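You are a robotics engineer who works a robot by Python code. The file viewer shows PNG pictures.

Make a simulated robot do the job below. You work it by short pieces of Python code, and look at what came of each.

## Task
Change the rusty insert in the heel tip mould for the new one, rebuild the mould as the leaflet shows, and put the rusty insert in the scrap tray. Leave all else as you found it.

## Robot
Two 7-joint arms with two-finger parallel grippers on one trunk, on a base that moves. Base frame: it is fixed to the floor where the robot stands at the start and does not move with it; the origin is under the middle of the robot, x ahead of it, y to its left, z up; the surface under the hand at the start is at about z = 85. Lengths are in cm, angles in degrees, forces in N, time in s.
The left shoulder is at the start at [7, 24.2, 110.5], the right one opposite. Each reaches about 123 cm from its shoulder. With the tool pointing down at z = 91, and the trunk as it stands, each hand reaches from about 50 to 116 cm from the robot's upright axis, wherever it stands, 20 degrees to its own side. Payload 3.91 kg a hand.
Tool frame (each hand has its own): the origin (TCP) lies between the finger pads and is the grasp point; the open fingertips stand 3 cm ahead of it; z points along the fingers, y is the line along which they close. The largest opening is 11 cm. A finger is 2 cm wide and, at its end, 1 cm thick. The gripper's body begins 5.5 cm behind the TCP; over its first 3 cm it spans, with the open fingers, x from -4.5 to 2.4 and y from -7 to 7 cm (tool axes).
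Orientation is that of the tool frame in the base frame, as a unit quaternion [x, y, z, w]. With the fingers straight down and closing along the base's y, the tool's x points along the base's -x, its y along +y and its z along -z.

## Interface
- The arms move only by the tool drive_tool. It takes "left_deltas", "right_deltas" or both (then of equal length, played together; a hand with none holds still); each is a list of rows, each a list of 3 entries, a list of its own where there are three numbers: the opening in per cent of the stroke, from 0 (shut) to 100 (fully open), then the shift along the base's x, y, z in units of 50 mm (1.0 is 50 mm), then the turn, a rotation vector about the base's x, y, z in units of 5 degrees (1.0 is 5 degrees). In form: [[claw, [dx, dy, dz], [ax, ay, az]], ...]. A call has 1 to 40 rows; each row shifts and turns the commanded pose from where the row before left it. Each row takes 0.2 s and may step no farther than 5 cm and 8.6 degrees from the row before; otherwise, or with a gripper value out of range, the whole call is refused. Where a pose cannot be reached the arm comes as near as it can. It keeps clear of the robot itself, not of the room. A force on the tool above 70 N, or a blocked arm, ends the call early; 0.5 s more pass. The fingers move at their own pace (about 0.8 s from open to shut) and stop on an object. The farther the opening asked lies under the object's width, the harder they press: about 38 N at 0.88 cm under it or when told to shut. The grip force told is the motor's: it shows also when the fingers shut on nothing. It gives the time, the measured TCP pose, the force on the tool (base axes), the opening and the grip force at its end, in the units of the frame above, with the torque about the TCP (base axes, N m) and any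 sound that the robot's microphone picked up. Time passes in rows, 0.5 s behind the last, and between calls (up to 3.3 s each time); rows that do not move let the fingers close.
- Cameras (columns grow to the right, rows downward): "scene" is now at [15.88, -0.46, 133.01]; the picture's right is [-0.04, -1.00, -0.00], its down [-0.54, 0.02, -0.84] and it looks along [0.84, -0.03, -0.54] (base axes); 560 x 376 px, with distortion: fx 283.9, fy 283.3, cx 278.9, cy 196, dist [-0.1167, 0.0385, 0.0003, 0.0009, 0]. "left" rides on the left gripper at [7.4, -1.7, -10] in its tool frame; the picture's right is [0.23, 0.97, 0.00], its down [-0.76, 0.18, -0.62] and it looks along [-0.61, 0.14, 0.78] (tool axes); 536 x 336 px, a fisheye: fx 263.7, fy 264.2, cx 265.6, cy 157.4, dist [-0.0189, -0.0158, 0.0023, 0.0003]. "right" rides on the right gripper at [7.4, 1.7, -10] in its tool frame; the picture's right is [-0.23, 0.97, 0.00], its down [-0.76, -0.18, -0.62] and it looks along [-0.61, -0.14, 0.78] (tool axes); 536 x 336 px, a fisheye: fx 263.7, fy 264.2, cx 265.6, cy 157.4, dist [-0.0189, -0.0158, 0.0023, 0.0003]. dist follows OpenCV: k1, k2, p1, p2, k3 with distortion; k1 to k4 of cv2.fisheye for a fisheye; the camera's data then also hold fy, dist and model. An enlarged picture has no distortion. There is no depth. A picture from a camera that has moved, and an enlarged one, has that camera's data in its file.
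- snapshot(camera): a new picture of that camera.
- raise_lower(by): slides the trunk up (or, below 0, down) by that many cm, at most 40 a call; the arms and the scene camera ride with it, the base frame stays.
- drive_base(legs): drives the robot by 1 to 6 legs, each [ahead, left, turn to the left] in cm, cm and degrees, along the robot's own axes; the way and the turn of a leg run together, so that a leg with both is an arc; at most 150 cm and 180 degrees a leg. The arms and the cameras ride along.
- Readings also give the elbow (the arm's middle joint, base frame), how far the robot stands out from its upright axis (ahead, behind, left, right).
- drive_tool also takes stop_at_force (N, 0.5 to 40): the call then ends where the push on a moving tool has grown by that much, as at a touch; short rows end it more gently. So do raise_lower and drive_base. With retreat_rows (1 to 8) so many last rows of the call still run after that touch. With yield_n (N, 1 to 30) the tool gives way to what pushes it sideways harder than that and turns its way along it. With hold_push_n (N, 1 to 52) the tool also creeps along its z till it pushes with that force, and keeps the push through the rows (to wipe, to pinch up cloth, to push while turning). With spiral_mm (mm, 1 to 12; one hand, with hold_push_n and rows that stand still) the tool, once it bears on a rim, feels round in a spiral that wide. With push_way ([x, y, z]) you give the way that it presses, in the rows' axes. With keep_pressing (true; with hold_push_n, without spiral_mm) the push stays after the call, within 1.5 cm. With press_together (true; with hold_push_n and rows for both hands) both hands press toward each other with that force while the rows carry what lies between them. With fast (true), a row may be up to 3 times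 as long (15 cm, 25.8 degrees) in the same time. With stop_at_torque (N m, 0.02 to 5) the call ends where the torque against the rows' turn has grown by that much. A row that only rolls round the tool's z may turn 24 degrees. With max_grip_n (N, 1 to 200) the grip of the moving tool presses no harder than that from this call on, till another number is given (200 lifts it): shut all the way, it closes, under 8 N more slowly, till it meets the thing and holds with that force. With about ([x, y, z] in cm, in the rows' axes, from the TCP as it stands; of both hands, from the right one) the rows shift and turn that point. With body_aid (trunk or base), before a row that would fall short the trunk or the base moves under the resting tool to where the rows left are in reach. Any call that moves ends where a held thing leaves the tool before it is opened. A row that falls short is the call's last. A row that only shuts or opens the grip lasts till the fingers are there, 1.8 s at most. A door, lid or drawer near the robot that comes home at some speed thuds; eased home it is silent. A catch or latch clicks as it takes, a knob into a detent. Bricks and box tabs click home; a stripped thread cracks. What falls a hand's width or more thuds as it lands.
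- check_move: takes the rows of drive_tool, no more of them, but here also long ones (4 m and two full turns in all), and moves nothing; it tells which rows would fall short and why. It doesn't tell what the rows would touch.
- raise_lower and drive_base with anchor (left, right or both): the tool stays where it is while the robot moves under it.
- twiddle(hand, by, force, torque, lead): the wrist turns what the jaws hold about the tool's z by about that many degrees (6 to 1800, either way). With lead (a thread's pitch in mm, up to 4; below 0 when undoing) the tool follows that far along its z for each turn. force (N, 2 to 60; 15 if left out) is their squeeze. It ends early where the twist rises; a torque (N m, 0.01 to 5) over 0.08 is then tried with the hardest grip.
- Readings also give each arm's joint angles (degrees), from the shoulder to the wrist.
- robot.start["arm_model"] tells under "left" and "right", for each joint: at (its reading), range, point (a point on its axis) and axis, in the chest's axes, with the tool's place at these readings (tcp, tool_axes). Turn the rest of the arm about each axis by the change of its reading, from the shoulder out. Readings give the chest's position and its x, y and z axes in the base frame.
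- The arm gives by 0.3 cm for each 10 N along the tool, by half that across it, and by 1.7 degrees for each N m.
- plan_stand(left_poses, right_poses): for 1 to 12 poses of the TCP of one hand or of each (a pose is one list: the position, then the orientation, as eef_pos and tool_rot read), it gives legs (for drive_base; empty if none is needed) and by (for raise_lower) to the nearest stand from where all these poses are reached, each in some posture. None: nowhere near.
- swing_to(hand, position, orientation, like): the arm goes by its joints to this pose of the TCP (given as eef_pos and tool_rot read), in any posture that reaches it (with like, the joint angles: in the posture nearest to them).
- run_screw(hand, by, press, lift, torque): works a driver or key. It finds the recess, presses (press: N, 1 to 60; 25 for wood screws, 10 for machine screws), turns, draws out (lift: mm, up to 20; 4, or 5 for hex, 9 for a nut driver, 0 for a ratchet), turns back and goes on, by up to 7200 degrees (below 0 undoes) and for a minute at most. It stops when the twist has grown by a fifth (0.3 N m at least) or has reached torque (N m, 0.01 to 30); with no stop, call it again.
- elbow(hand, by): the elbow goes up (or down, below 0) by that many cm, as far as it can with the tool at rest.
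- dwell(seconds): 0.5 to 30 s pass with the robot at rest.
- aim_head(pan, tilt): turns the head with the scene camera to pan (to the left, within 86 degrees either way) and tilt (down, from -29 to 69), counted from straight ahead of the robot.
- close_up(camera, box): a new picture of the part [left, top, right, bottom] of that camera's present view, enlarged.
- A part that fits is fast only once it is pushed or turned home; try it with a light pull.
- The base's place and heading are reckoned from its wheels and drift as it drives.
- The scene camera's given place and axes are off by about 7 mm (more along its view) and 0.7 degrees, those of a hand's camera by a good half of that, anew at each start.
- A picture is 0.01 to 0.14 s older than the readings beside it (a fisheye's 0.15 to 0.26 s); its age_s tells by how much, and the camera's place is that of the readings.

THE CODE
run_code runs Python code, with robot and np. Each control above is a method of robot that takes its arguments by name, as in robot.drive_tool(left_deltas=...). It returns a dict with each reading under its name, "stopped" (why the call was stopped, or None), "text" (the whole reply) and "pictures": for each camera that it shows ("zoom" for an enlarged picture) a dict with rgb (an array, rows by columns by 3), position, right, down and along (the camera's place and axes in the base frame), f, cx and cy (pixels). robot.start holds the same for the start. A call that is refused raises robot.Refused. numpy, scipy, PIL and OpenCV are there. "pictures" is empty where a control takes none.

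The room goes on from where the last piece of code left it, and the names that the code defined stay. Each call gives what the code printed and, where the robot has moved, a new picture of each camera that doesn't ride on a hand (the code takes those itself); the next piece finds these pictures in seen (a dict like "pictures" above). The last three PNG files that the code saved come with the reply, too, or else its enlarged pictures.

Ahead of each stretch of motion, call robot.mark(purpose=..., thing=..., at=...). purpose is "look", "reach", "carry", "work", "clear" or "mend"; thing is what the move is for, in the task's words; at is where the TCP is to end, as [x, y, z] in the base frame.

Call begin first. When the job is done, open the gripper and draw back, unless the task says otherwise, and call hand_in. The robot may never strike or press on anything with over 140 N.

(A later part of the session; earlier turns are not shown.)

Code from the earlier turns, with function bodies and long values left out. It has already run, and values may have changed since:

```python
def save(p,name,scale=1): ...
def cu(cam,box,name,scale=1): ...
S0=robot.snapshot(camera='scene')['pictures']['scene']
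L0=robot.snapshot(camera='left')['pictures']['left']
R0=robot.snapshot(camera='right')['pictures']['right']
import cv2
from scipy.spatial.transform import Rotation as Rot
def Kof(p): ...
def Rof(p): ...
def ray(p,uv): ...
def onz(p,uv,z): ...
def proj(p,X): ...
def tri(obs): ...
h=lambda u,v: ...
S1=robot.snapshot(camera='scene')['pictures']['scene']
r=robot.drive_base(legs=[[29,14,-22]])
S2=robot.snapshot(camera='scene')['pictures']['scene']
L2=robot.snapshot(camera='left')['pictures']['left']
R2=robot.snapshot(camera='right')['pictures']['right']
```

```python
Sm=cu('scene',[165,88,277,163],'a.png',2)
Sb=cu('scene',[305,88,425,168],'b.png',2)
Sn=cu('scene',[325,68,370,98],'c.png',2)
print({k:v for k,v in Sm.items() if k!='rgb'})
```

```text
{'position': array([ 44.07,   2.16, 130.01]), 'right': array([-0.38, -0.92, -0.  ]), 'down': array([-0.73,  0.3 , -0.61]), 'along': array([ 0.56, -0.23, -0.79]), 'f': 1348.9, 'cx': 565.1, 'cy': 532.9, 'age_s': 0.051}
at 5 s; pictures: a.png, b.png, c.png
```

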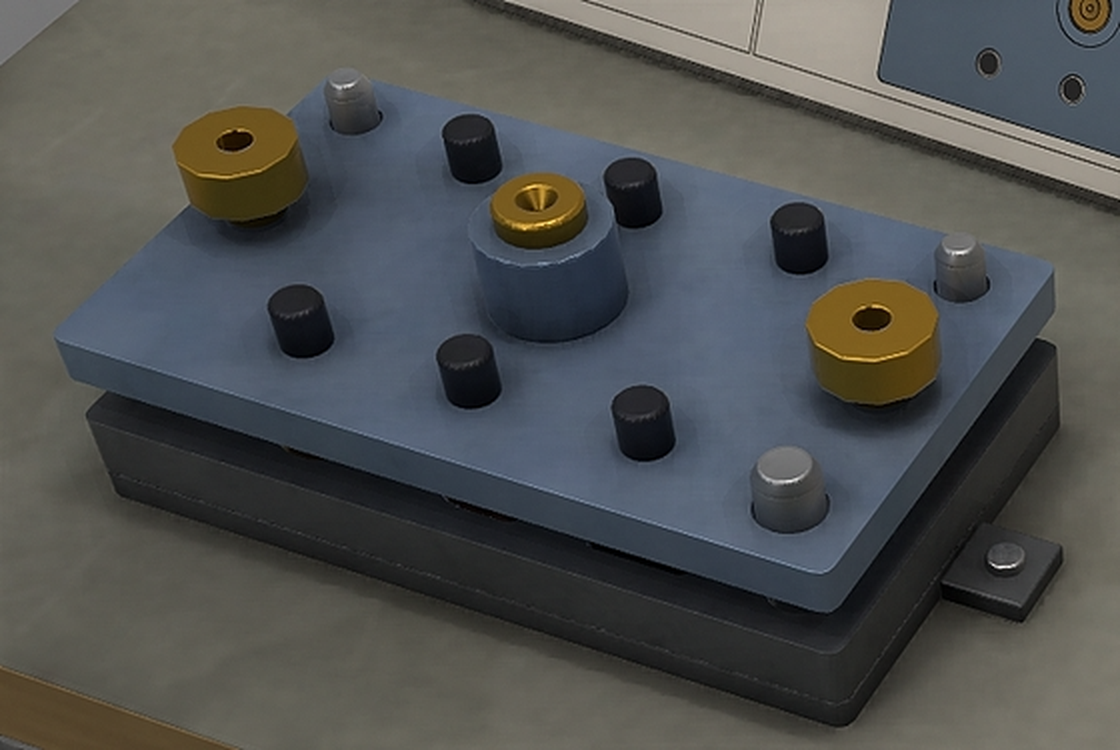

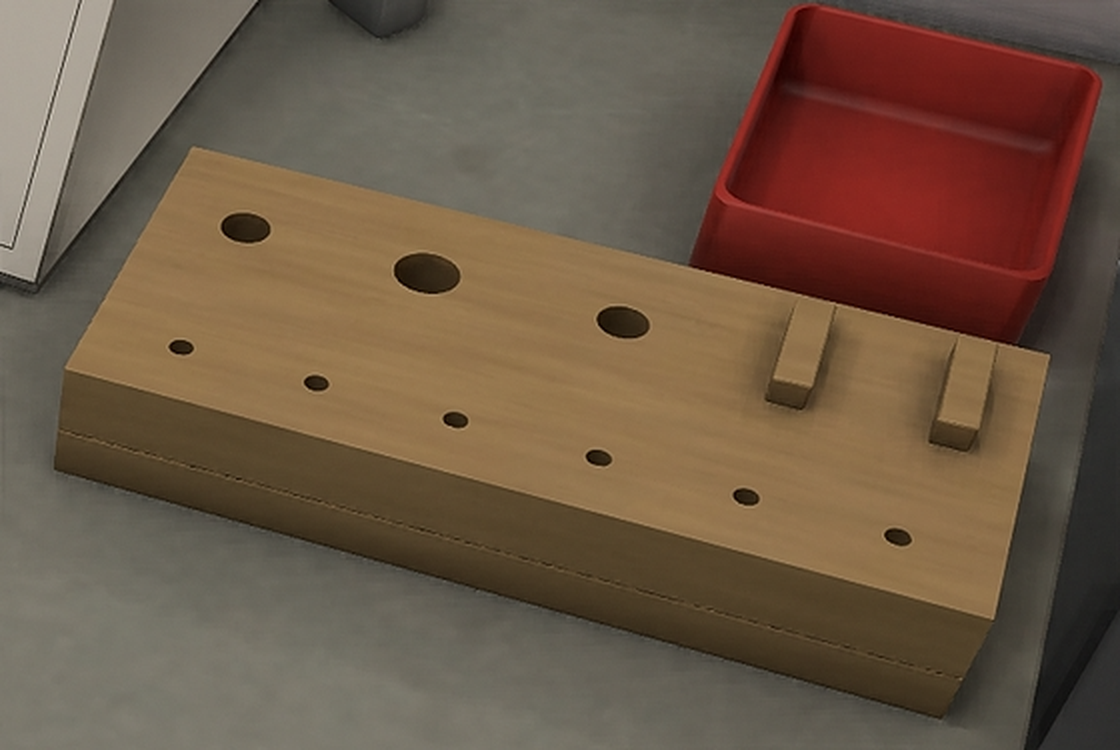

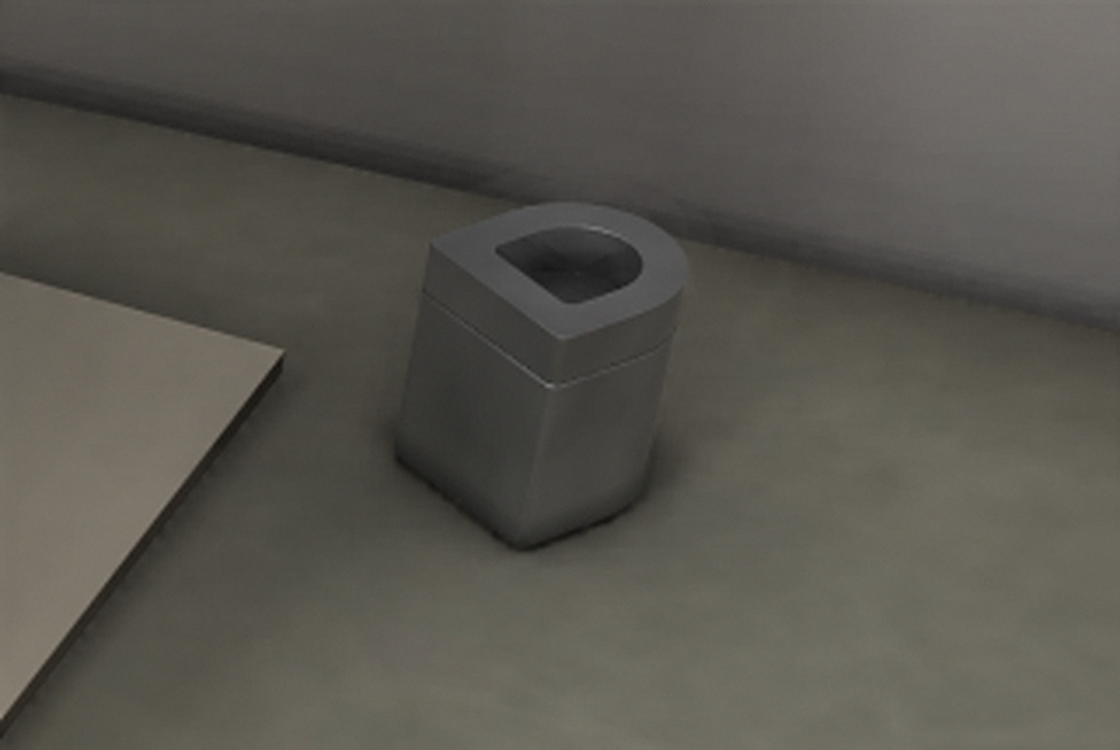

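```python
Lm=cu('left',[85,0,325,150],'a.png',2)
Lm2=cu('left',[220,15,330,105],'b.png',2)
Rb=cu('right',[240,0,460,140],'c.png',2)
print({k:v for k,v in Lm.items() if k!='rgb'},Lm['rgb'].shape)
```

```text
{'position': array([ 98.41,   1.32, 115.23]), 'right': array([0.16, 0.99, 0.  ]), 'down': array([ 0.77, -0.13,  0.62]), 'along': array([ 0.61, -0.1 , -0.78]), 'f': 418.1, 'cx': 425.0, 'cy': 458.7, 'age_s': 0.168} (536, 536, 3)
at 5 s; pictures: a.png, b.png, c.png
```

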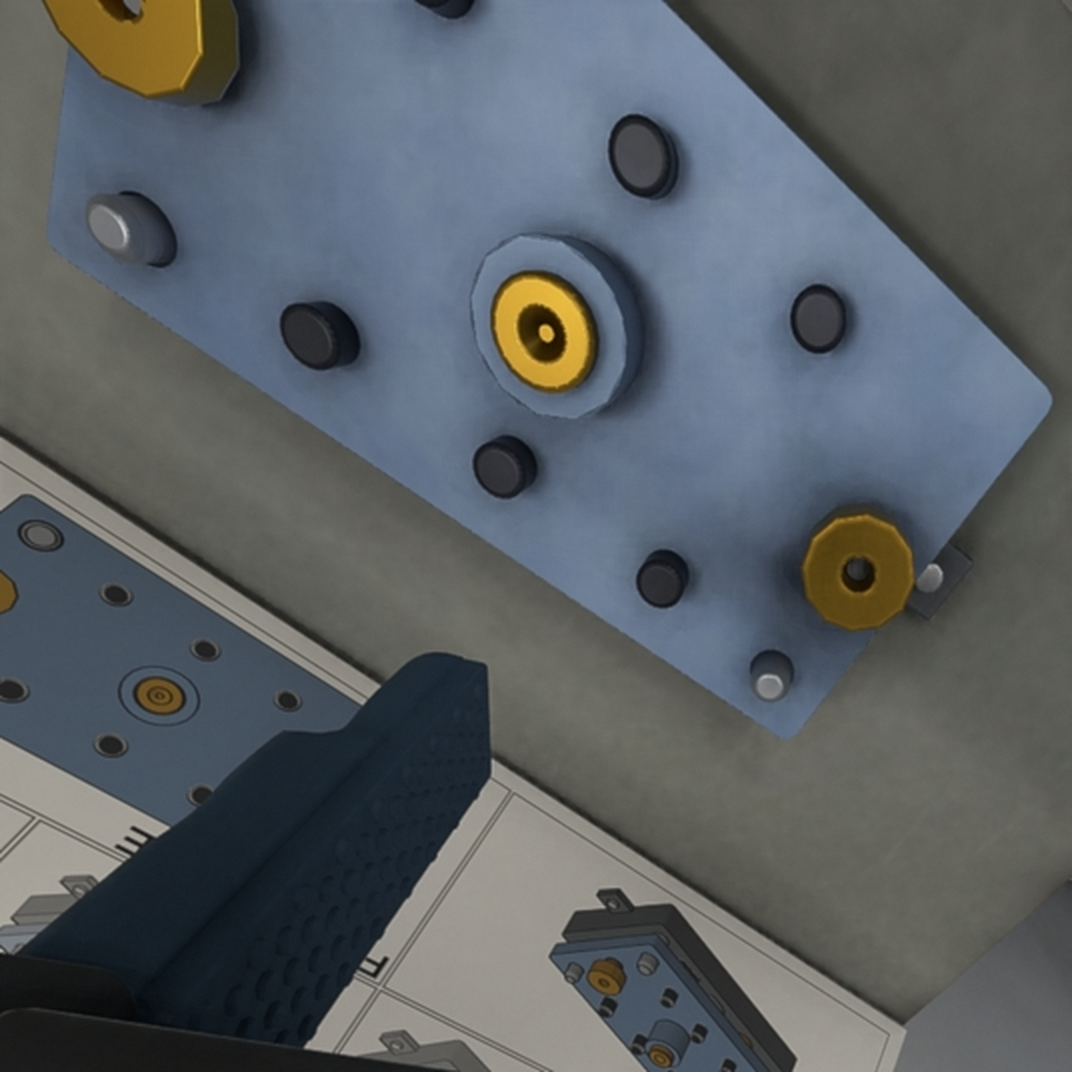

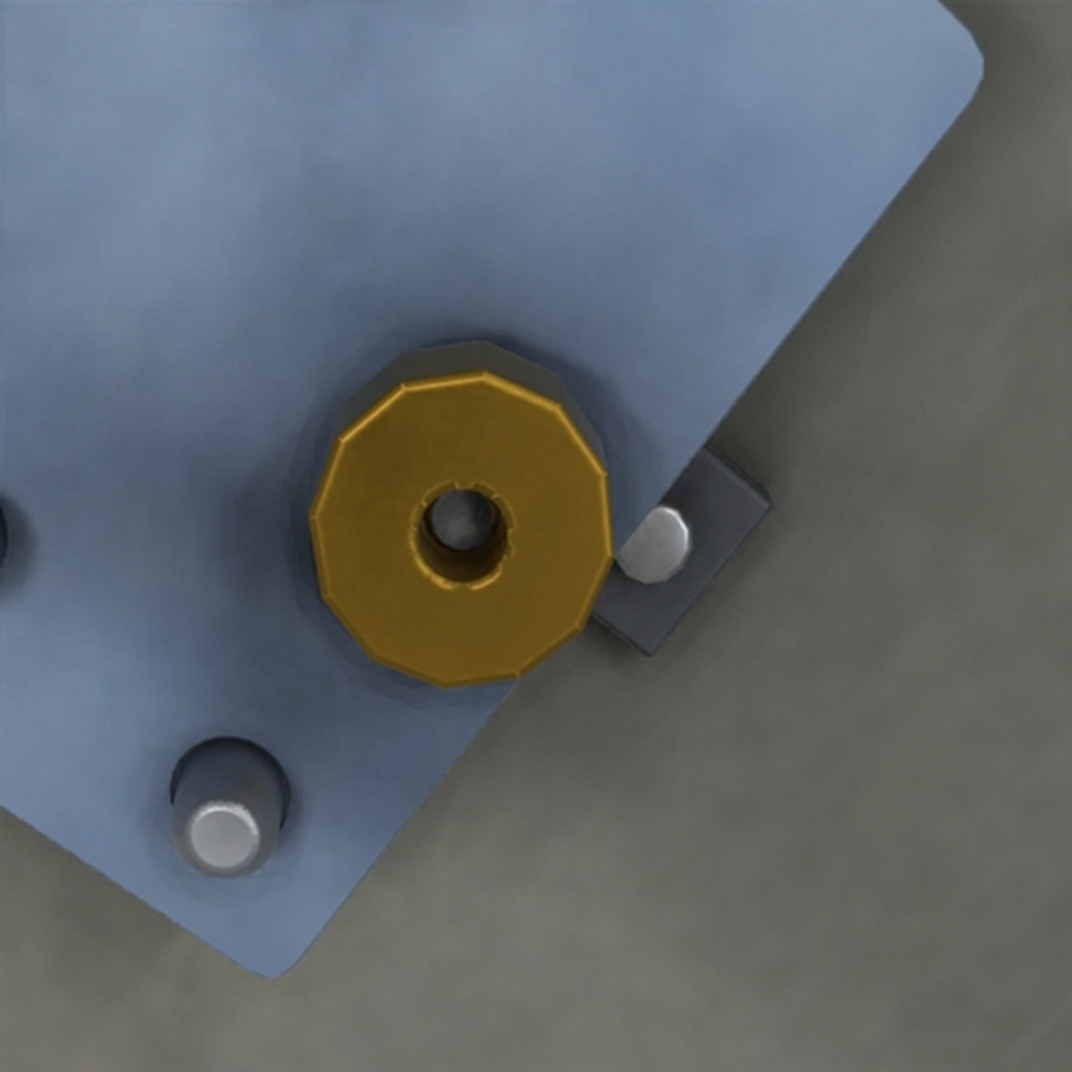

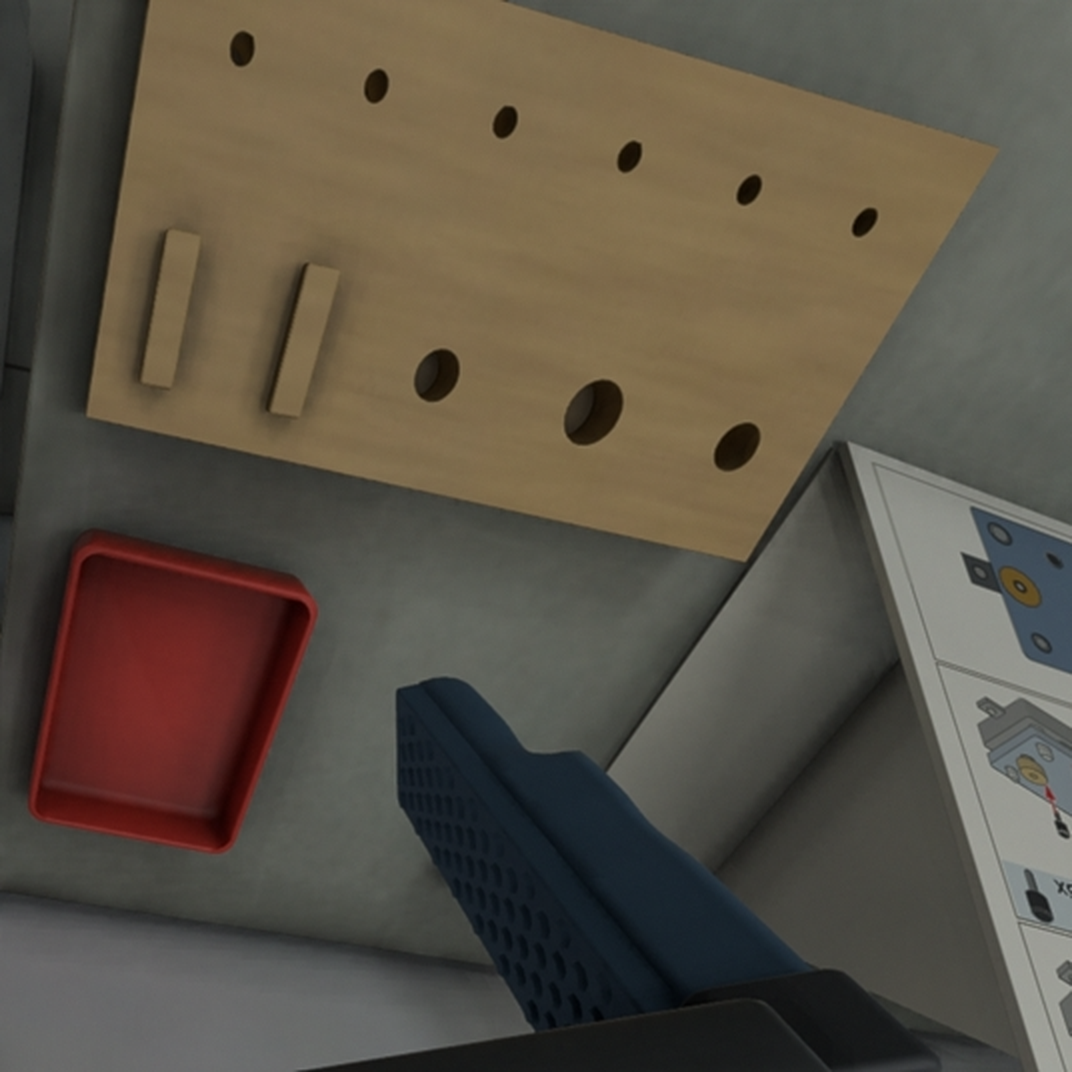

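```python
pts={}
for n,a,b in [('pFL',(297,302),(818,318)),('pFM',(465,352),(639,156)),('pBL',(469,131),(660,580)),('pBM',(630,175),(500,468)),('pBR',(798,221),(309,336)),('boss',(537,199),(543,332)),('nutL',(235,139),(858,573)),('gBL',(344,78),(769,684)),('gBR',(958,243),(108,229)),('cFL',(53,338),(1055,400)),('cBR',(1057,263),(46,246))]:
    X,e=tri([(Sm,h(*a)),(Lm,h(*b))]);pts[n]=X;print(n,X,round(e,2))
for n,a,b in [('h1',(181,347),(865,222)),('h2',(316,383),(749,190)),('h3',(455,420),(629,156)),('h4',(598,458),(505,121)),('h5',(746,497),(376,86)),('h6',(897,537),(242,48)),('H1',(245,228),(737,446)),('H2',(427,273),(594,412)),('H3',(623,322),(437,375)),('bFL',(66,367),(999,149)),('bBL',(192,147),(745,561)),('bBR',(1050,354),(87,416)),('r1FL',(771,380),(339,269)),('r1FR',(809,388),(306,263)),('r1BR',(835,305),(270,411)),('r2FL',(935,421),(200,234)),('r2FR',(974,429),(167,229)),('r2BR',(997,345),(141,382))]:
    X,e=tri([(Sb,h(*a)),(Rb,h(*b))]);pts[n]=X;print(n,X,round(e,2))
d=pts['pBL']-pts['pBR'];print(np.degrees(np.arctan2(d[1],d[0])),np.linalg.norm(d))
d=pts['h1']-pts['h6'];print(np.degrees(np.arctan2(d[1],d[0])),np.linalg.norm(d))
```

```text
pFL [99.44  0.27 91.45] 0.15
pFM [96.11 -2.9  91.47] 0.11
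pBL [104.51  -5.07  91.47] 0.12
pBM [101.2   -8.24  91.47] 0.11
pBR [ 97.87 -11.44  91.49] 0.07
boss [98.66 -5.56 93.14] 0.11
nutL [104.93   0.36  92.4 ] 0.13
gBL [107.88  -2.74  91.53] 0.1
gBR [ 95.4  -14.6   91.64] 0.06
cFL [102.13   5.84  90.22] 0.2
cBR [ 95.3  -17.02  90.48] 0.07
h1 [ 88.42 -27.77  89.01] 0.32
h2 [ 85.82 -30.27  89.02] 0.33
h3 [ 83.22 -32.76  89.06] 0.33
h4 [ 80.62 -35.24  89.1 ] 0.32
h5 [ 78.04 -37.74  89.14] 0.3
h6 [ 75.46 -40.21  89.18] 0.3
H1 [ 92.18 -31.73  89.04] 0.34
H2 [ 88.56 -35.19  89.11] 0.32
H3 [ 84.82 -38.78  89.17] 0.32
bFL [ 88.82 -24.67  89.  ] 0.33
bBL [ 96.03 -32.18  89.02] 0.34
bBR [ 79.46 -47.94  89.39] 0.26
r1FL [ 80.77 -40.21  89.87] 0.34
r1FR [ 80.13 -40.89  89.89] 0.35
r1BR [ 82.53 -43.38  90.01] 0.3
r2FL [ 77.9  -42.95  89.94] 0.34
r2FR [ 77.29 -43.63  89.96] 0.33
r2BR [ 79.66 -46.12  90.06] 0.27
43.80820019871067 9.202935330813451
43.825963188805865 17.960370540809322
at 5 s; pictures: none, as the robot has not moved
```

```python
st=robot.dwell(seconds=0.5) if False else r
Fa=cu('right',[335,65,395,125],'a.png',2)
Fb=cu('right',[120,110,180,170],'b.png',2)
print(r['right_eef_pos'],r['right_tool_rot'])
print(Fa['position'],Fa['right'].tolist(),Fa['down'].tolist(),Fa['along'].tolist())
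z=robot.close_up(camera='right',box=[120,110,180,170]); print(z.keys(), z['text'])
print(R2['position'].tolist(),R2['right'].tolist())
```

```text
[83.1, -50.43, 109.95] [0.195, 0.981, 0.002, -0.001]
[ 76.87 -46.1  119.96] [0.5823, 0.8129, 0.0006] [0.6366, -0.4564, 0.6217] [0.5056, -0.3617, -0.7833]
dict_keys(['stopped', 'text', '6.95 times; it has an f, cx and cy of its own', 'pictures']) 6.95 times; it has an f, cx and cy of its own
[76.87, -46.1, 119.96] [0.5823, 0.8129, 0.0006]
at 5 s; pictures: a.png, b.png
```

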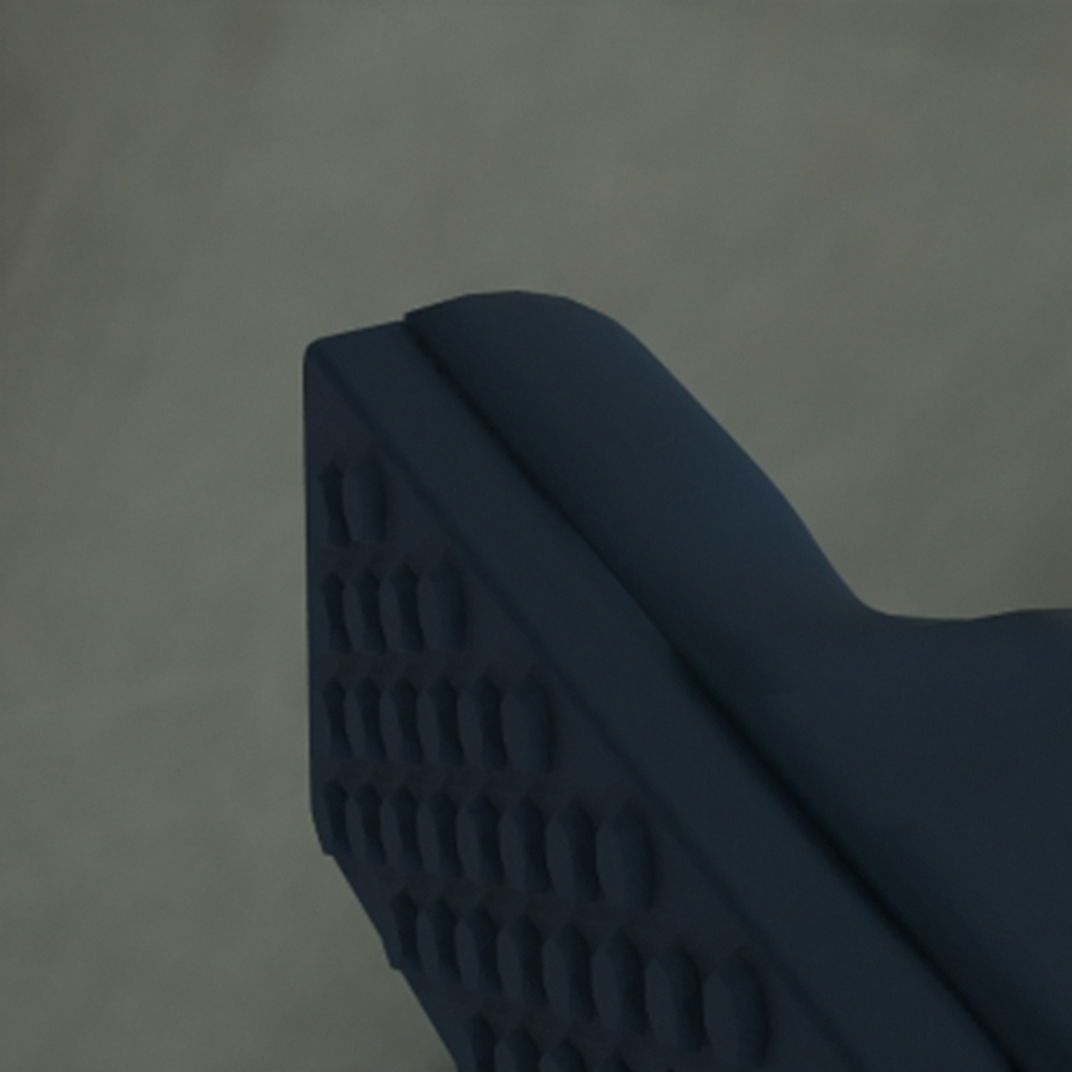

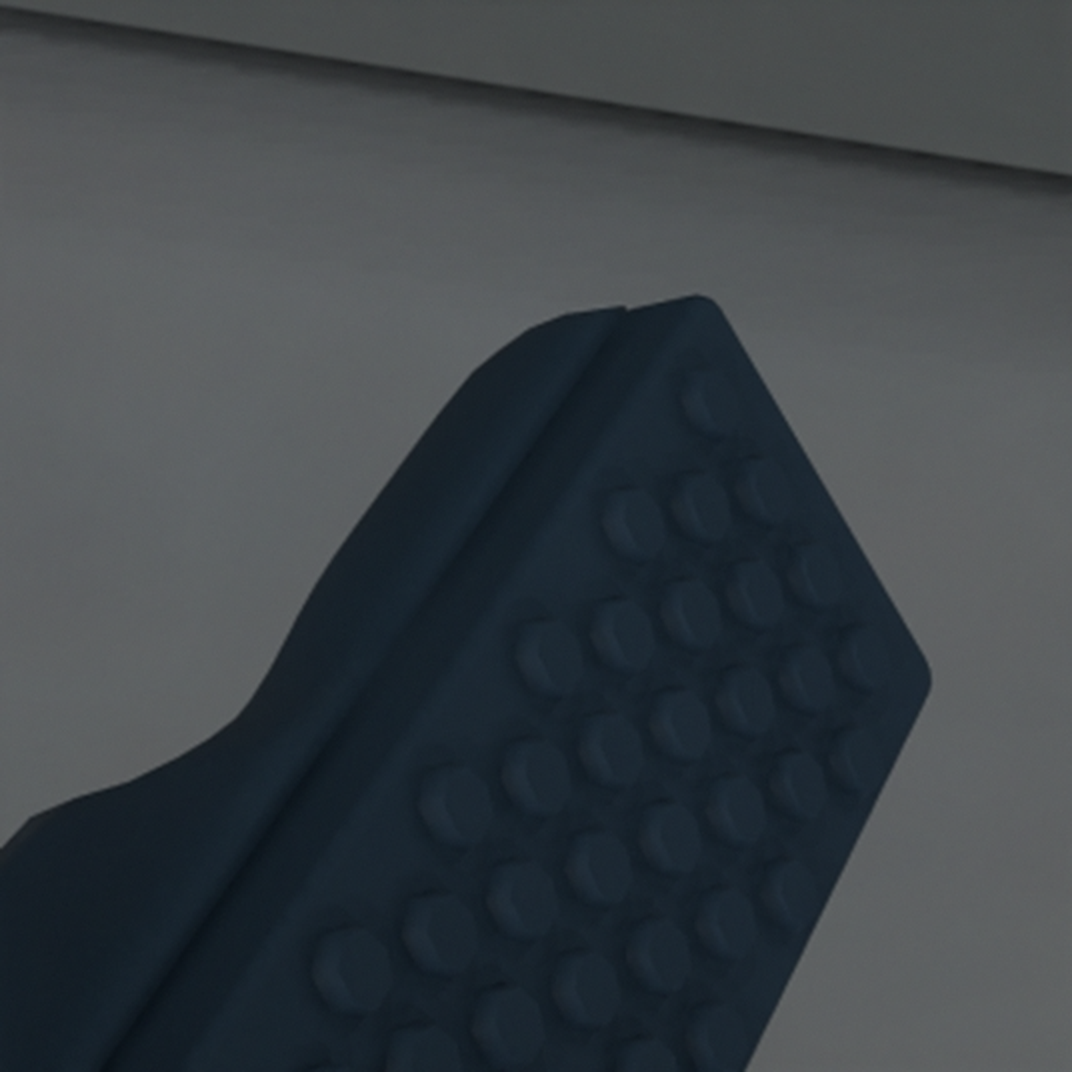

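```python
ST=r
def pose(st,hand): return np.array(st[hand+'_eef_pos'],float),Rot.from_quat(st[hand+'_tool_rot']).as_matrix()
for hand,pairs in (('right',[(R0,robot.start),(R2,r)]),('left',[(L0,robot.start),(L2,r)])):
    for p,st in pairs:
        t,Rm=pose(st,hand)
        print(hand,np.round(Rm.T@(p['position']-t),3)); print(np.round(Rm.T@Rof(p),4).T.tolist())
t,Rm=pose(r,'right')
def intool(p,uv,t,Rm,z):
    o=Rm.T@(p['position']-t); d=Rm.T@ray(p,uv); return o+d*(z-o[2])/d[2]
for p,uv in [(Fa,(303,338)),(Fa,(311,815)),(Fb,(712,291)),(Fb,(937,680))]:
    print(intool(p,h(*uv),t,Rm,3))
ang=np.radians(43.8)
V=np.array([np.cos(ang),np.sin(ang),0]);U=np.array([np.sin(ang),-np.cos(ang),0]);Z=np.array([0,0,1.])
O=np.array([98.66,-5.56,0])
def T(X): X=np.array(X)-O; return np.stack([X@U,X@V,X@Z],-1)
def B(u,v,z): return O+u*U+v*V+z*Z
for n in pts: print(n,T(pts[n]))
print('new',T(onz(Sn,h(540,470),85)),'leaf',T(onz(S2,h(618,230),85)),T(onz(S2,h(367,157),85)),'wall',T(onz(Sn,h(700,245),85)))
print('leaftop',T(tri([(S0,h(780,188)),(R2,h(972,503))])[0]))
print('table',T(onz(S2,h(231,276),85)),T(onz(S2,h(805,477),85)))
print('L',T(r['left_eef_pos']),'R',T(r['right_eef_pos']),'base',T([31.37,7.62,0]))
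```

```text
right [ 7.3   1.67 -9.83]
[[-0.2246, 0.9745, -0.0012], [-0.763, -0.1766, -0.6218], [-0.6061, -0.1387, 0.7832]]
right [ 7.44  1.65 -9.98]
[[-0.2272, 0.9739, 0.0023], [-0.761, -0.1761, -0.6244], [-0.6077, -0.1436, 0.7811]]
left [ 7.35 -1.78 -9.94]
[[0.2264, 0.974, 0.001], [-0.763, 0.178, -0.6214], [-0.6054, 0.1399, 0.7835]]
left [ 7.45 -1.52 -9.99]
[[0.2269, 0.9739, 0.0008], [-0.7614, 0.1779, -0.6234], [-0.6073, 0.1408, 0.7819]]
[1.56 5.07 3.  ]
[-0.43  5.08  3.  ]
[ 1.46 -6.46  3.  ]
[-0.56 -6.46  3.  ]
pFL [-3.67  4.6  91.45]
pFM [-3.69  0.   91.47]
pBL [ 3.7   4.56 91.47]
pBM [ 3.69 -0.02 91.47]
pBR [ 3.7  -4.64 91.49]
boss [-0.    0.   93.14]
nutL [ 0.06  8.62 92.4 ]
gBL [ 4.35  8.61 91.53]
gBR [ 4.27 -8.61 91.64]
cFL [-5.83 10.4  90.22]
cBR [  5.94 -10.36  90.48]
h1 [  8.94 -22.77  89.01]
h2 [  8.95 -26.37  89.02]
h3 [  8.94 -29.97  89.06]
h4 [  8.94 -33.56  89.1 ]
h5 [  8.96 -37.15  89.14]
h6 [  8.95 -40.73  89.18]
H1 [ 14.4  -22.79  89.04]
H2 [ 14.39 -27.79  89.11]
H3 [ 14.4  -32.98  89.17]
bFL [  6.99 -20.33  89.  ]
bBL [ 17.39 -20.32  89.02]
bBR [ 17.3  -43.19  89.39]
r1FL [ 12.63 -36.9   89.87]
r1FR [ 12.67 -37.83  89.89]
r1BR [ 16.13 -37.82  90.01]
r2FL [ 12.62 -40.87  89.94]
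r2FR [ 12.68 -41.77  89.96]
r2BR [ 16.12 -41.79  90.06]
new [ 33.65 -22.01  85.  ] leaf [ 15.95 -16.41  85.  ] [18.63 25.61 85.  ] wall [ 39.7  -22.51  85.  ]
leaftop [ 28.35 -18.47 112.33]
table [-11.24  24.94  85.  ] [-11.54 -44.69  85.  ]
L [  1.03   8.99 105.22] R [ 21.62 -42.29 109.95] base [-56.09 -39.44   0.  ]
at 5 s; pictures: none, as the robot has not moved
```

```python
from scipy.spatial.transform import Slerp
RD=np.array([-U,V,-Z]).T   # fingers down, closing along the mould
def Rz(a): return Rot.from_euler('z',a,degrees=True).as_matrix()
def RA(axis,a): return Rot.from_rotvec(np.array(axis)*np.radians(a)).as_matrix()
LOG=[]
def upd(r):
    global ST
    ST=r; LOG.append({k:v for k,v in r.items() if k not in('pictures','text')}); return r
def tf(F): F=np.array(F); return np.array([F@U,F@V,F[2]])
def rep(hand='right',r=None):
    r=r or ST
    t,Rm=pose(r,hand); e=Rot.from_matrix(Rm@RD.T).as_rotvec(degrees=True)
    ex=[l for l in r['text'].split('\n') if not any(l.startswith(k) for k in('time_s','left_','right_','trunk','robot x','stands','chest','head'))]
    print(hand,'T',T(t),'rot',tf(e),'F',tf(r[hand+'_wrist_force']),'M',tf(r[hand+'_ft_torque']),'w',r[hand+'_width'],'g',r[hand+'_grip_force'],'t',r['time_s'],r['stopped'] or '',ex or '')
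CMD={}; CL={'left':100.,'right':100.}
def resync(hand): CMD[hand]=pose(ST,hand)
resync('left');resync('right')
def mkrows(hand,wps,R1=None,w=None,step=3.6,rstep=6.5,n=None,blend=1.5,wfrac=(0,0.7),rfrac=(0,1),minn=2):
    """smooth path through waypoints (base frame), rounded corners, eased ends"""
    p0,R0_=CMD[hand]; R1=R0_ if R1 is None else R1
    P=np.array([p0]+[np.array(x,float) for x in wps]); seg=np.linalg.norm(np.diff(P,axis=0),axis=1); s=np.r_[0,np.cumsum(seg)]; L=s[-1]
    rv=Rot.from_matrix(R1@R0_.T).as_rotvec(degrees=True); A=np.linalg.norm(rv)
    def at(x):
        if L<1e-9: return P[0]
        b=min(blend,x,L-x); xs=np.linspace(x-b,x+b,21)
        return np.array([np.interp(xs,s,P[:,k]).mean() for k in range(3)])
    if n is None: n=max(minn,int(np.ceil(max(L/step,A/rstep/(rfrac[1]-rfrac[0]))*1.33)))
    tt=np.linspace(0,1,n+1); a=0.25
    f=np.where(tt<a,tt**2/(2*a),np.where(tt>1-a,(1-a)-(1-tt)**2/(2*a),tt-a/2))/(1-a)
    Q=np.array([at(x*L) for x in f]); fr=np.clip((f-rfrac[0])/(rfrac[1]-rfrac[0]),0,1)
    c0=CL[hand]; c1=c0 if w is None else w/11*100
    rows=[[float(c1 if tt[i+1]>wfrac[0] else c0),((Q[i+1]-Q[i])/5).tolist(),(rv*(fr[i+1]-fr[i])/5).tolist()] for i in range(n)]
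    return rows,(P[-1],R1),c1
def run(right=None,left=None,quiet=False,**kw):
    a={}
    n=max(len(x[0]) for x in (right,left) if x)
    for hand,x in (('right',right),('left',left)):
        if x: a[hand+'_deltas']=x[0]+[[x[2],[0,0,0],[0,0,0]]]*(n-len(x[0]))
    r=upd(robot.drive_tool(**a,**kw))
    for hand,x in (('right',right),('left',left)):
        if x:
            CMD[hand]=x[1];CL[hand]=x[2]
            if r['stopped'] or 'hold_push_n' in kw or 'yield_n' in kw: resync(hand)
            if not quiet: rep(hand)
    return r
def go(hand,wps,R1=None,w=None,kw={},**k): return run(**{hand:mkrows(hand,wps,R1,w,**k)},**kw)
def chk(hand,wps,R1=None):
    print(robot.check_move(**{hand+'_deltas':mkrows(hand,wps,R1,step=4.8)[0][:40]})['text'])
chk('right',[B(11,-29,102),B(-3.7,-4.6,100),B(-3.7,-4.6,93.5),B(0,8.6,94),B(0,8.6,102)],RD)
chk('left',[B(0,31,104),B(0,0,100),B(0,0,94)],RD)
chk('right',[B(9,-41,100),B(9,-41,92),B(-4,-25,88)],RD)
```

```text
right hand would fall short: row 15, 16, 17, 18, 19, 20, 21 (row 15: the arm would meet the other arm; short by 0.8 cm and 0.0 degrees; the last pose is in reach with the trunk moved by 25.0 cm; with body_aid the robot looks for a place from which the rows are in reach)
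every row is in reach
every row is in reach
at 5 s; pictures: scene
```

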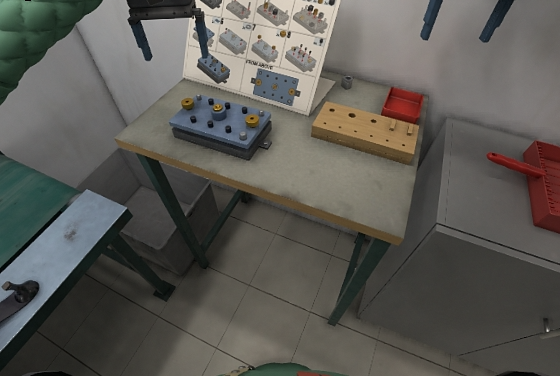

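```python
upd(robot.dwell(seconds=0.5)); rep('right');rep('left'); resync('left');resync('right')
def zoomat(cam,X,half=22,full=None):
    full=full or robot.snapshot(camera=cam)['pictures'][cam]
    u,v=proj(full,X); Hh,Ww=full['rgb'].shape[:2]
    u=float(np.clip(u,half,Ww-half)); v=float(np.clip(v,half,Hh-half))
    return robot.close_up(camera=cam,box=[int(u-half),int(v-half),int(u+half),int(v+half)])['pictures']['zoom']
def darkblob(p,uv,rad,dbg=None):
    g=cv2.GaussianBlur(p['rgb'].astype(np.float32)[...,0],(0,0),0.8)
    yy,xx=np.mgrid[:g.shape[0],:g.shape[1]]; d=np.hypot(xx-uv[0],yy-uv[1])
    bg=np.median(g[(d<rad*4)]); m=(g<bg*0.68).astype(np.uint8)
    cs,_=cv2.findContours(m,cv2.RETR_EXTERNAL,cv2.CHAIN_APPROX_NONE)
    cs=[c for c in cs if len(c)>12 and 0.3*rad**2<cv2.contourArea(c)<7*rad**2]
    if not cs: return None
    c=min(cs,key=lambda c:np.hypot(*(c.mean((0,1))-uv))); e=cv2.fitEllipse(c)
    return e
OBS=[]
def obs_holes(cam,names,tag):
    full=robot.snapshot(camera=cam)['pictures'][cam]
    for n in names:
        p=zoomat(cam,pts[n],30,full); uv=proj(p,pts[n]); rr={'h':0.3,'H':0.6}[n[0]]
        rad=rr*p['f']/((pts[n]-p['position'])@p['along'])
        if not(0<uv[0]<p['rgb'].shape[1] and 0<uv[1]<p['rgb'].shape[0]): print(n,'out');continue
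        e=darkblob(p,uv,rad)
        if e is None: print(n,'none');continue
        OBS.append(dict(cam=cam,tag=tag,n=n,p={k:v for k,v in p.items() if k!='rgb'},uv=e[0],st=pose(ST,cam) if cam!='scene' else None))
        print(n,np.round(e[0],1),np.round(e[1],1),T(onz(p,e[0],89.1)))
obs_holes('right',['h1','h2','h3','h4','h5','h6','H1','H2','H3'],'r0')
for hand in('right','left'):
    p=robot.snapshot(camera=hand)['pictures'][hand]; t,Rm=pose(ST,hand)
    print(hand,p['position'],np.round(Rm.T@(p['position']-t),3).tolist(),np.round(Rm.T@Rof(p),4).T.tolist())
```

```text
right T [ 21.6  -42.22 109.75] rot [ 0.12  0.3  23.71] F [-0.14 -0.29  0.2 ] M [ 0.01  0.02 -0.02] w 11.01 g 0.0 t 5.4  
left T [  0.99   9.12 105.2 ] rot [ 0.06  0.15 23.83] F [-0.16  0.85  0.7 ] M [-0.    0.01 -0.02] w 11.0 g 0.0 t 5.4  
h1 [269.3 100.6] [20.6 36.7] [  8.95 -23.18  89.1 ]
h2 out
h3 out
h4 out
h5 out
h6 out
H1 [209.7 311.2] [43.4 69.2] [ 14.37 -23.18  89.1 ]
H2 [450.  282.4] [54.1 86.1] [ 14.37 -23.18  89.1 ]
H3 [254.8 101.2] [72.2 97.5] [ 14.37 -33.23  89.1 ]
right [ 76.95 -46.12 119.86] [7.392, 1.591, -10.07] [[-0.2271, 0.9739, 0.0006], [-0.7601, -0.1768, -0.6253], [-0.6089, -0.1425, 0.7804]]
left [ 98.45   1.2  115.3 ] [7.382, -1.759, -10.085] [[0.2267, 0.974, -0.0021], [-0.7619, 0.176, -0.6234], [-0.6068, 0.1429, 0.7819]]
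at 5 s; pictures: scene, 045_zoom.png, 046_zoom.png, 047_zoom.png
```

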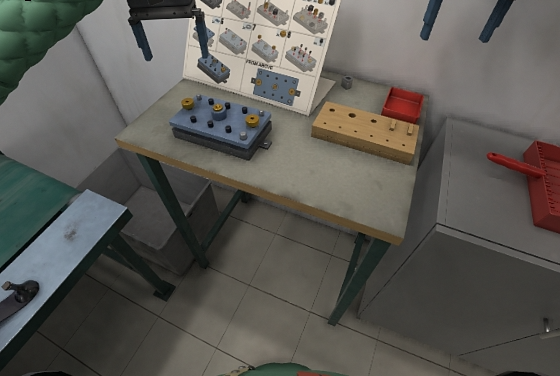

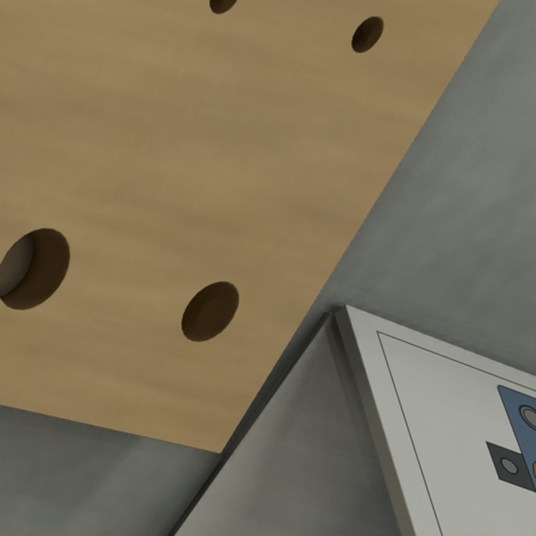

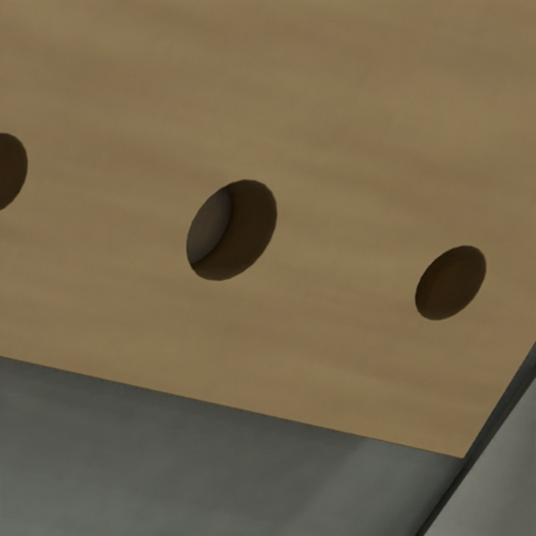

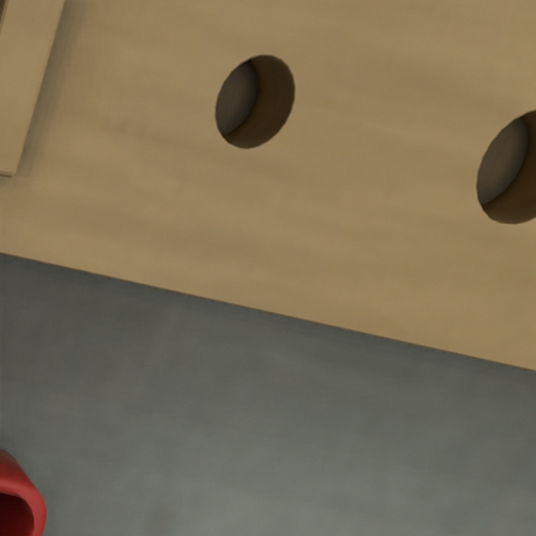

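```python
for i in range(2):
    upd(robot.dwell(seconds=0.5)); 
    p=robot.snapshot(camera='right')['pictures']['right']
    print(ST['right_eef_pos'],ST['right_tool_rot'],ST['right_joint angles'],ST['chest position'],ST['chest axes'],ST['robot x, y, heading'],p['position'].tolist(),p['along'].tolist())
print(LOG[0]['right_eef_pos'],LOG[0]['right_joint angles'],LOG[0]['chest position'],LOG[0]['chest axes'])
resync('left');resync('right')
OBS=[]
def obs_holes(cam,names,tag,p=None,z=89.1,show=True):
    full=robot.snapshot(camera=cam)['pictures'][cam]; p_=p
    for n in names:
        p=p_ or zoomat(cam,pts[n],30,full); uv=proj(p,pts[n]); rr={'h':0.3,'H':0.6}[n[0]]
        rad=rr*p['f']/((pts[n]-p['position'])@p['along'])
        if not(0<uv[0]<p['rgb'].shape[1] and 0<uv[1]<p['rgb'].shape[0]): print(n,'out');continue
        e=darkblob(p,uv,rad)
        if e is None: print(n,'none');continue
        OBS.append(dict(cam=cam,tag=tag,n=n,p={k:v for k,v in p.items() if k!='rgb'},uv=e[0],st=pose(ST,cam) if cam!='scene' else None))
        if show: print(n,np.round(e[0],1),np.round(e[1],1),T(onz(p,e[0],z)))
Rb2=cu('right',[240,0,460,140],'c.png',1)
obs_holes('right',['h1','h2','h3','h4','h5','h6','H1'],'r0',Rb2)
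```

```text
[83.13, -50.38, 109.75] [0.195, 0.981, 0.002, -0.001] [81.8, 56.5, -57.6, 110.1, 94.3, -115.3, 53.2] [31.85, 7.2, 110.36] [[0.9247, -0.3806, -0.0095], [0.3807, 0.9247, 0.0008], [0.0085, -0.0044, 1.0]] [31.34, 7.63, -22.2] [76.94, -46.12, 119.86] [0.5057, -0.3609, -0.7836]
[83.13, -50.37, 109.76] [0.195, 0.981, 0.002, -0.001] [81.8, 56.5, -57.6, 110.1, 94.3, -115.3, 53.2] [31.85, 7.2, 110.36] [[0.9247, -0.3807, -0.0095], [0.3807, 0.9247, 0.0008], [0.0085, -0.0044, 1.0]] [31.34, 7.63, -22.2] [76.94, -46.11, 119.86] [0.5057, -0.3609, -0.7835]
[83.14, -50.37, 109.75] [81.8, 56.4, -57.6, 110.1, 94.3, -115.3, 53.3] [31.86, 7.19, 110.36] [[0.9247, -0.3807, -0.0095], [0.3807, 0.9247, 0.0008], [0.0085, -0.0044, 1.0]]
h1 [432.2 111.2] [ 9.  16.4] [  8.98 -23.18  89.1 ]
h2 [374.6  95. ] [ 9.5 15.7] [  8.97 -26.73  89.1 ]
h3 [314.8  78.5] [10.1 16.3] [  8.97 -30.27  89.1 ]
h4 [252.7  61.1] [10.5 16.1] [  8.97 -33.82  89.1 ]
h5 [188.4  43.1] [10.8 16.7] [  8.96 -37.37  89.1 ]
h6 [121.4  24.4] [11.3 17.4] [  8.96 -40.92  89.1 ]
H1 [368.4 223.4] [16.9 27.2] [ 14.39 -23.19  89.1 ]
at 6 s; pictures: scene, c.png
```

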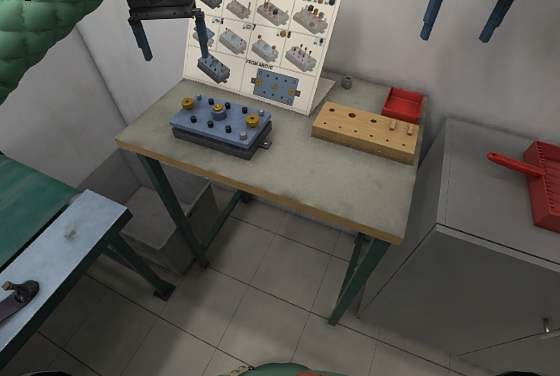

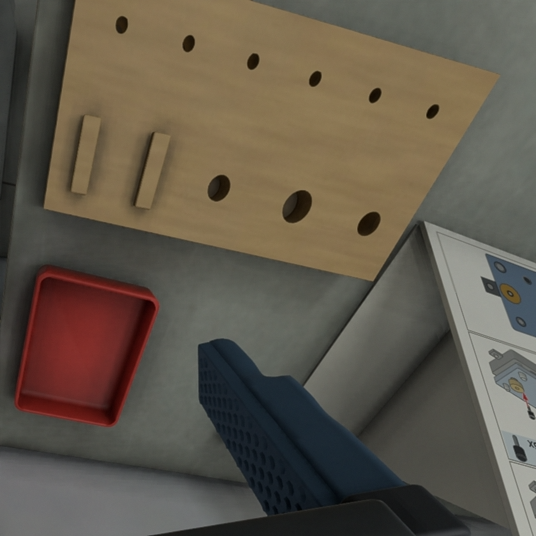

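```python
robot.mark(purpose='reach',thing='core pin',at=B(11,-29,102).tolist())
run(right=mkrows('right',[B(11,-29,102)],RD,2.3,n=10),left=mkrows('left',[B(0,31,104)],RD,4.6,n=10))
def camrel(hand):
    p=robot.snapshot(camera=hand)['pictures'][hand]; t,Rm=pose(ST,hand)
    print(hand,T(p['position']),np.round(Rm.T@(p['position']-t),3).tolist(),np.round(Rm.T@Rof(p),4).T.tolist()); return p
R3=camrel('right');L3=camrel('left')
save(R3,'a.png',2);save(L3,'b.png',2)
obs_holes('right',['h1','h2','h3','h4','h5','h6','H1'],'r1')
```

```text
right T [ 10.81 -28.93 102.26] rot [-0.04  0.11  0.3 ] F [-0.09  0.92  0.4 ] M [0.01 0.   0.03] w 2.34 g 0.2 t 9.3  ["left joints allow a turn about the tool's z of: [180.0, -160.0]", "right joints allow a turn about the tool's z of: [80.0, -260.0]"]
left T [ -0.06  31.15 104.  ] rot [-0.06 -0.15  0.19] F [-0.14  0.14 -0.7 ] M [0. 0. 0.] w 4.52 g 0.0 t 9.3  ["left joints allow a turn about the tool's z of: [180.0, -160.0]", "right joints allow a turn about the tool's z of: [80.0, -260.0]"]
right [  3.54 -27.23 112.32] [7.281, 1.738, -10.048] [[-0.2274, 0.9738, 0.0009], [-0.7609, -0.1771, -0.6242], [-0.6077, -0.1427, 0.7813]]
left [ -7.43  29.31 114.05] [7.353, -1.823, -10.067] [[0.2249, 0.9744, 0.0001], [-0.7629, 0.1762, -0.622], [-0.6061, 0.1398, 0.783]]
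h1 [265.4 275. ] [44.6 55. ] [  8.61 -22.59  89.1 ]
h2 [273.2 262.1] [50.5 56.2] [  8.62 -26.15  89.1 ]
h3 [294.9 262.8] [50.9 55.4] [  8.63 -29.7   89.1 ]
h4 [302.8 264.1] [45.2 53.4] [  8.63 -33.27  89.1 ]
h5 [309.9 265.6] [40.2 52.6] [  8.65 -36.84  89.1 ]
h6 [313.7 268.1] [33.2 47. ] [  8.66 -40.41  89.1 ]
H1 [272.7 257.9] [ 97.6 117.2] [ 14.04 -22.57  89.1 ]
at 9 s; pictures: scene, a.png, b.png
```

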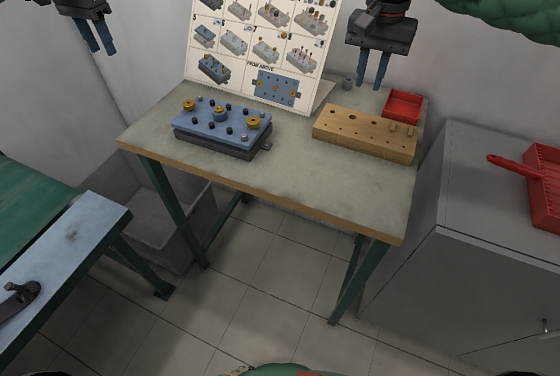

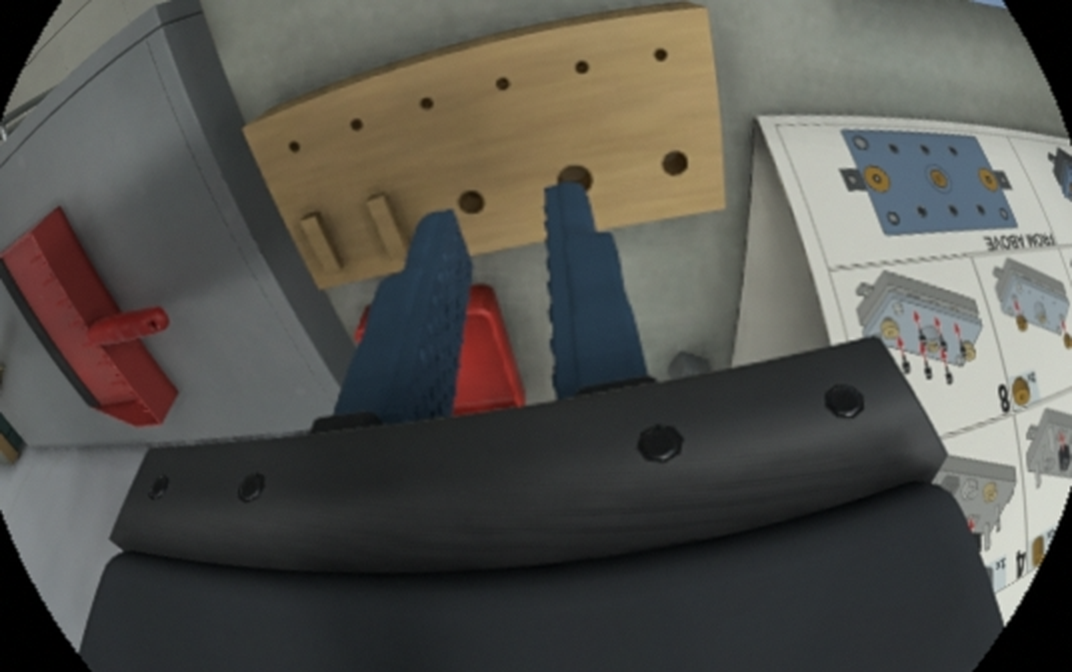

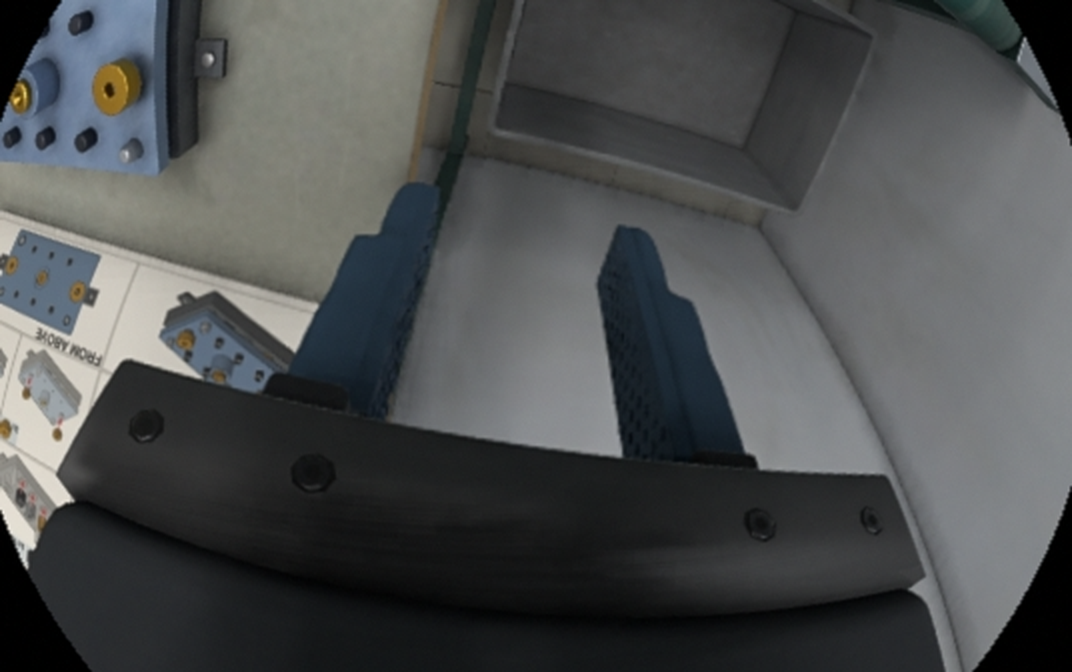

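```python
Fc=cu('right',[210,80,300,150],'a.png',2); STc=ST
Lw=cu('left',[25,15,125,95],'b.png',2)
Rn=cu('right',[300,150,390,215],'c.png',2)
```

```text
at 9 s; pictures: a.png, b.png, c.png
```

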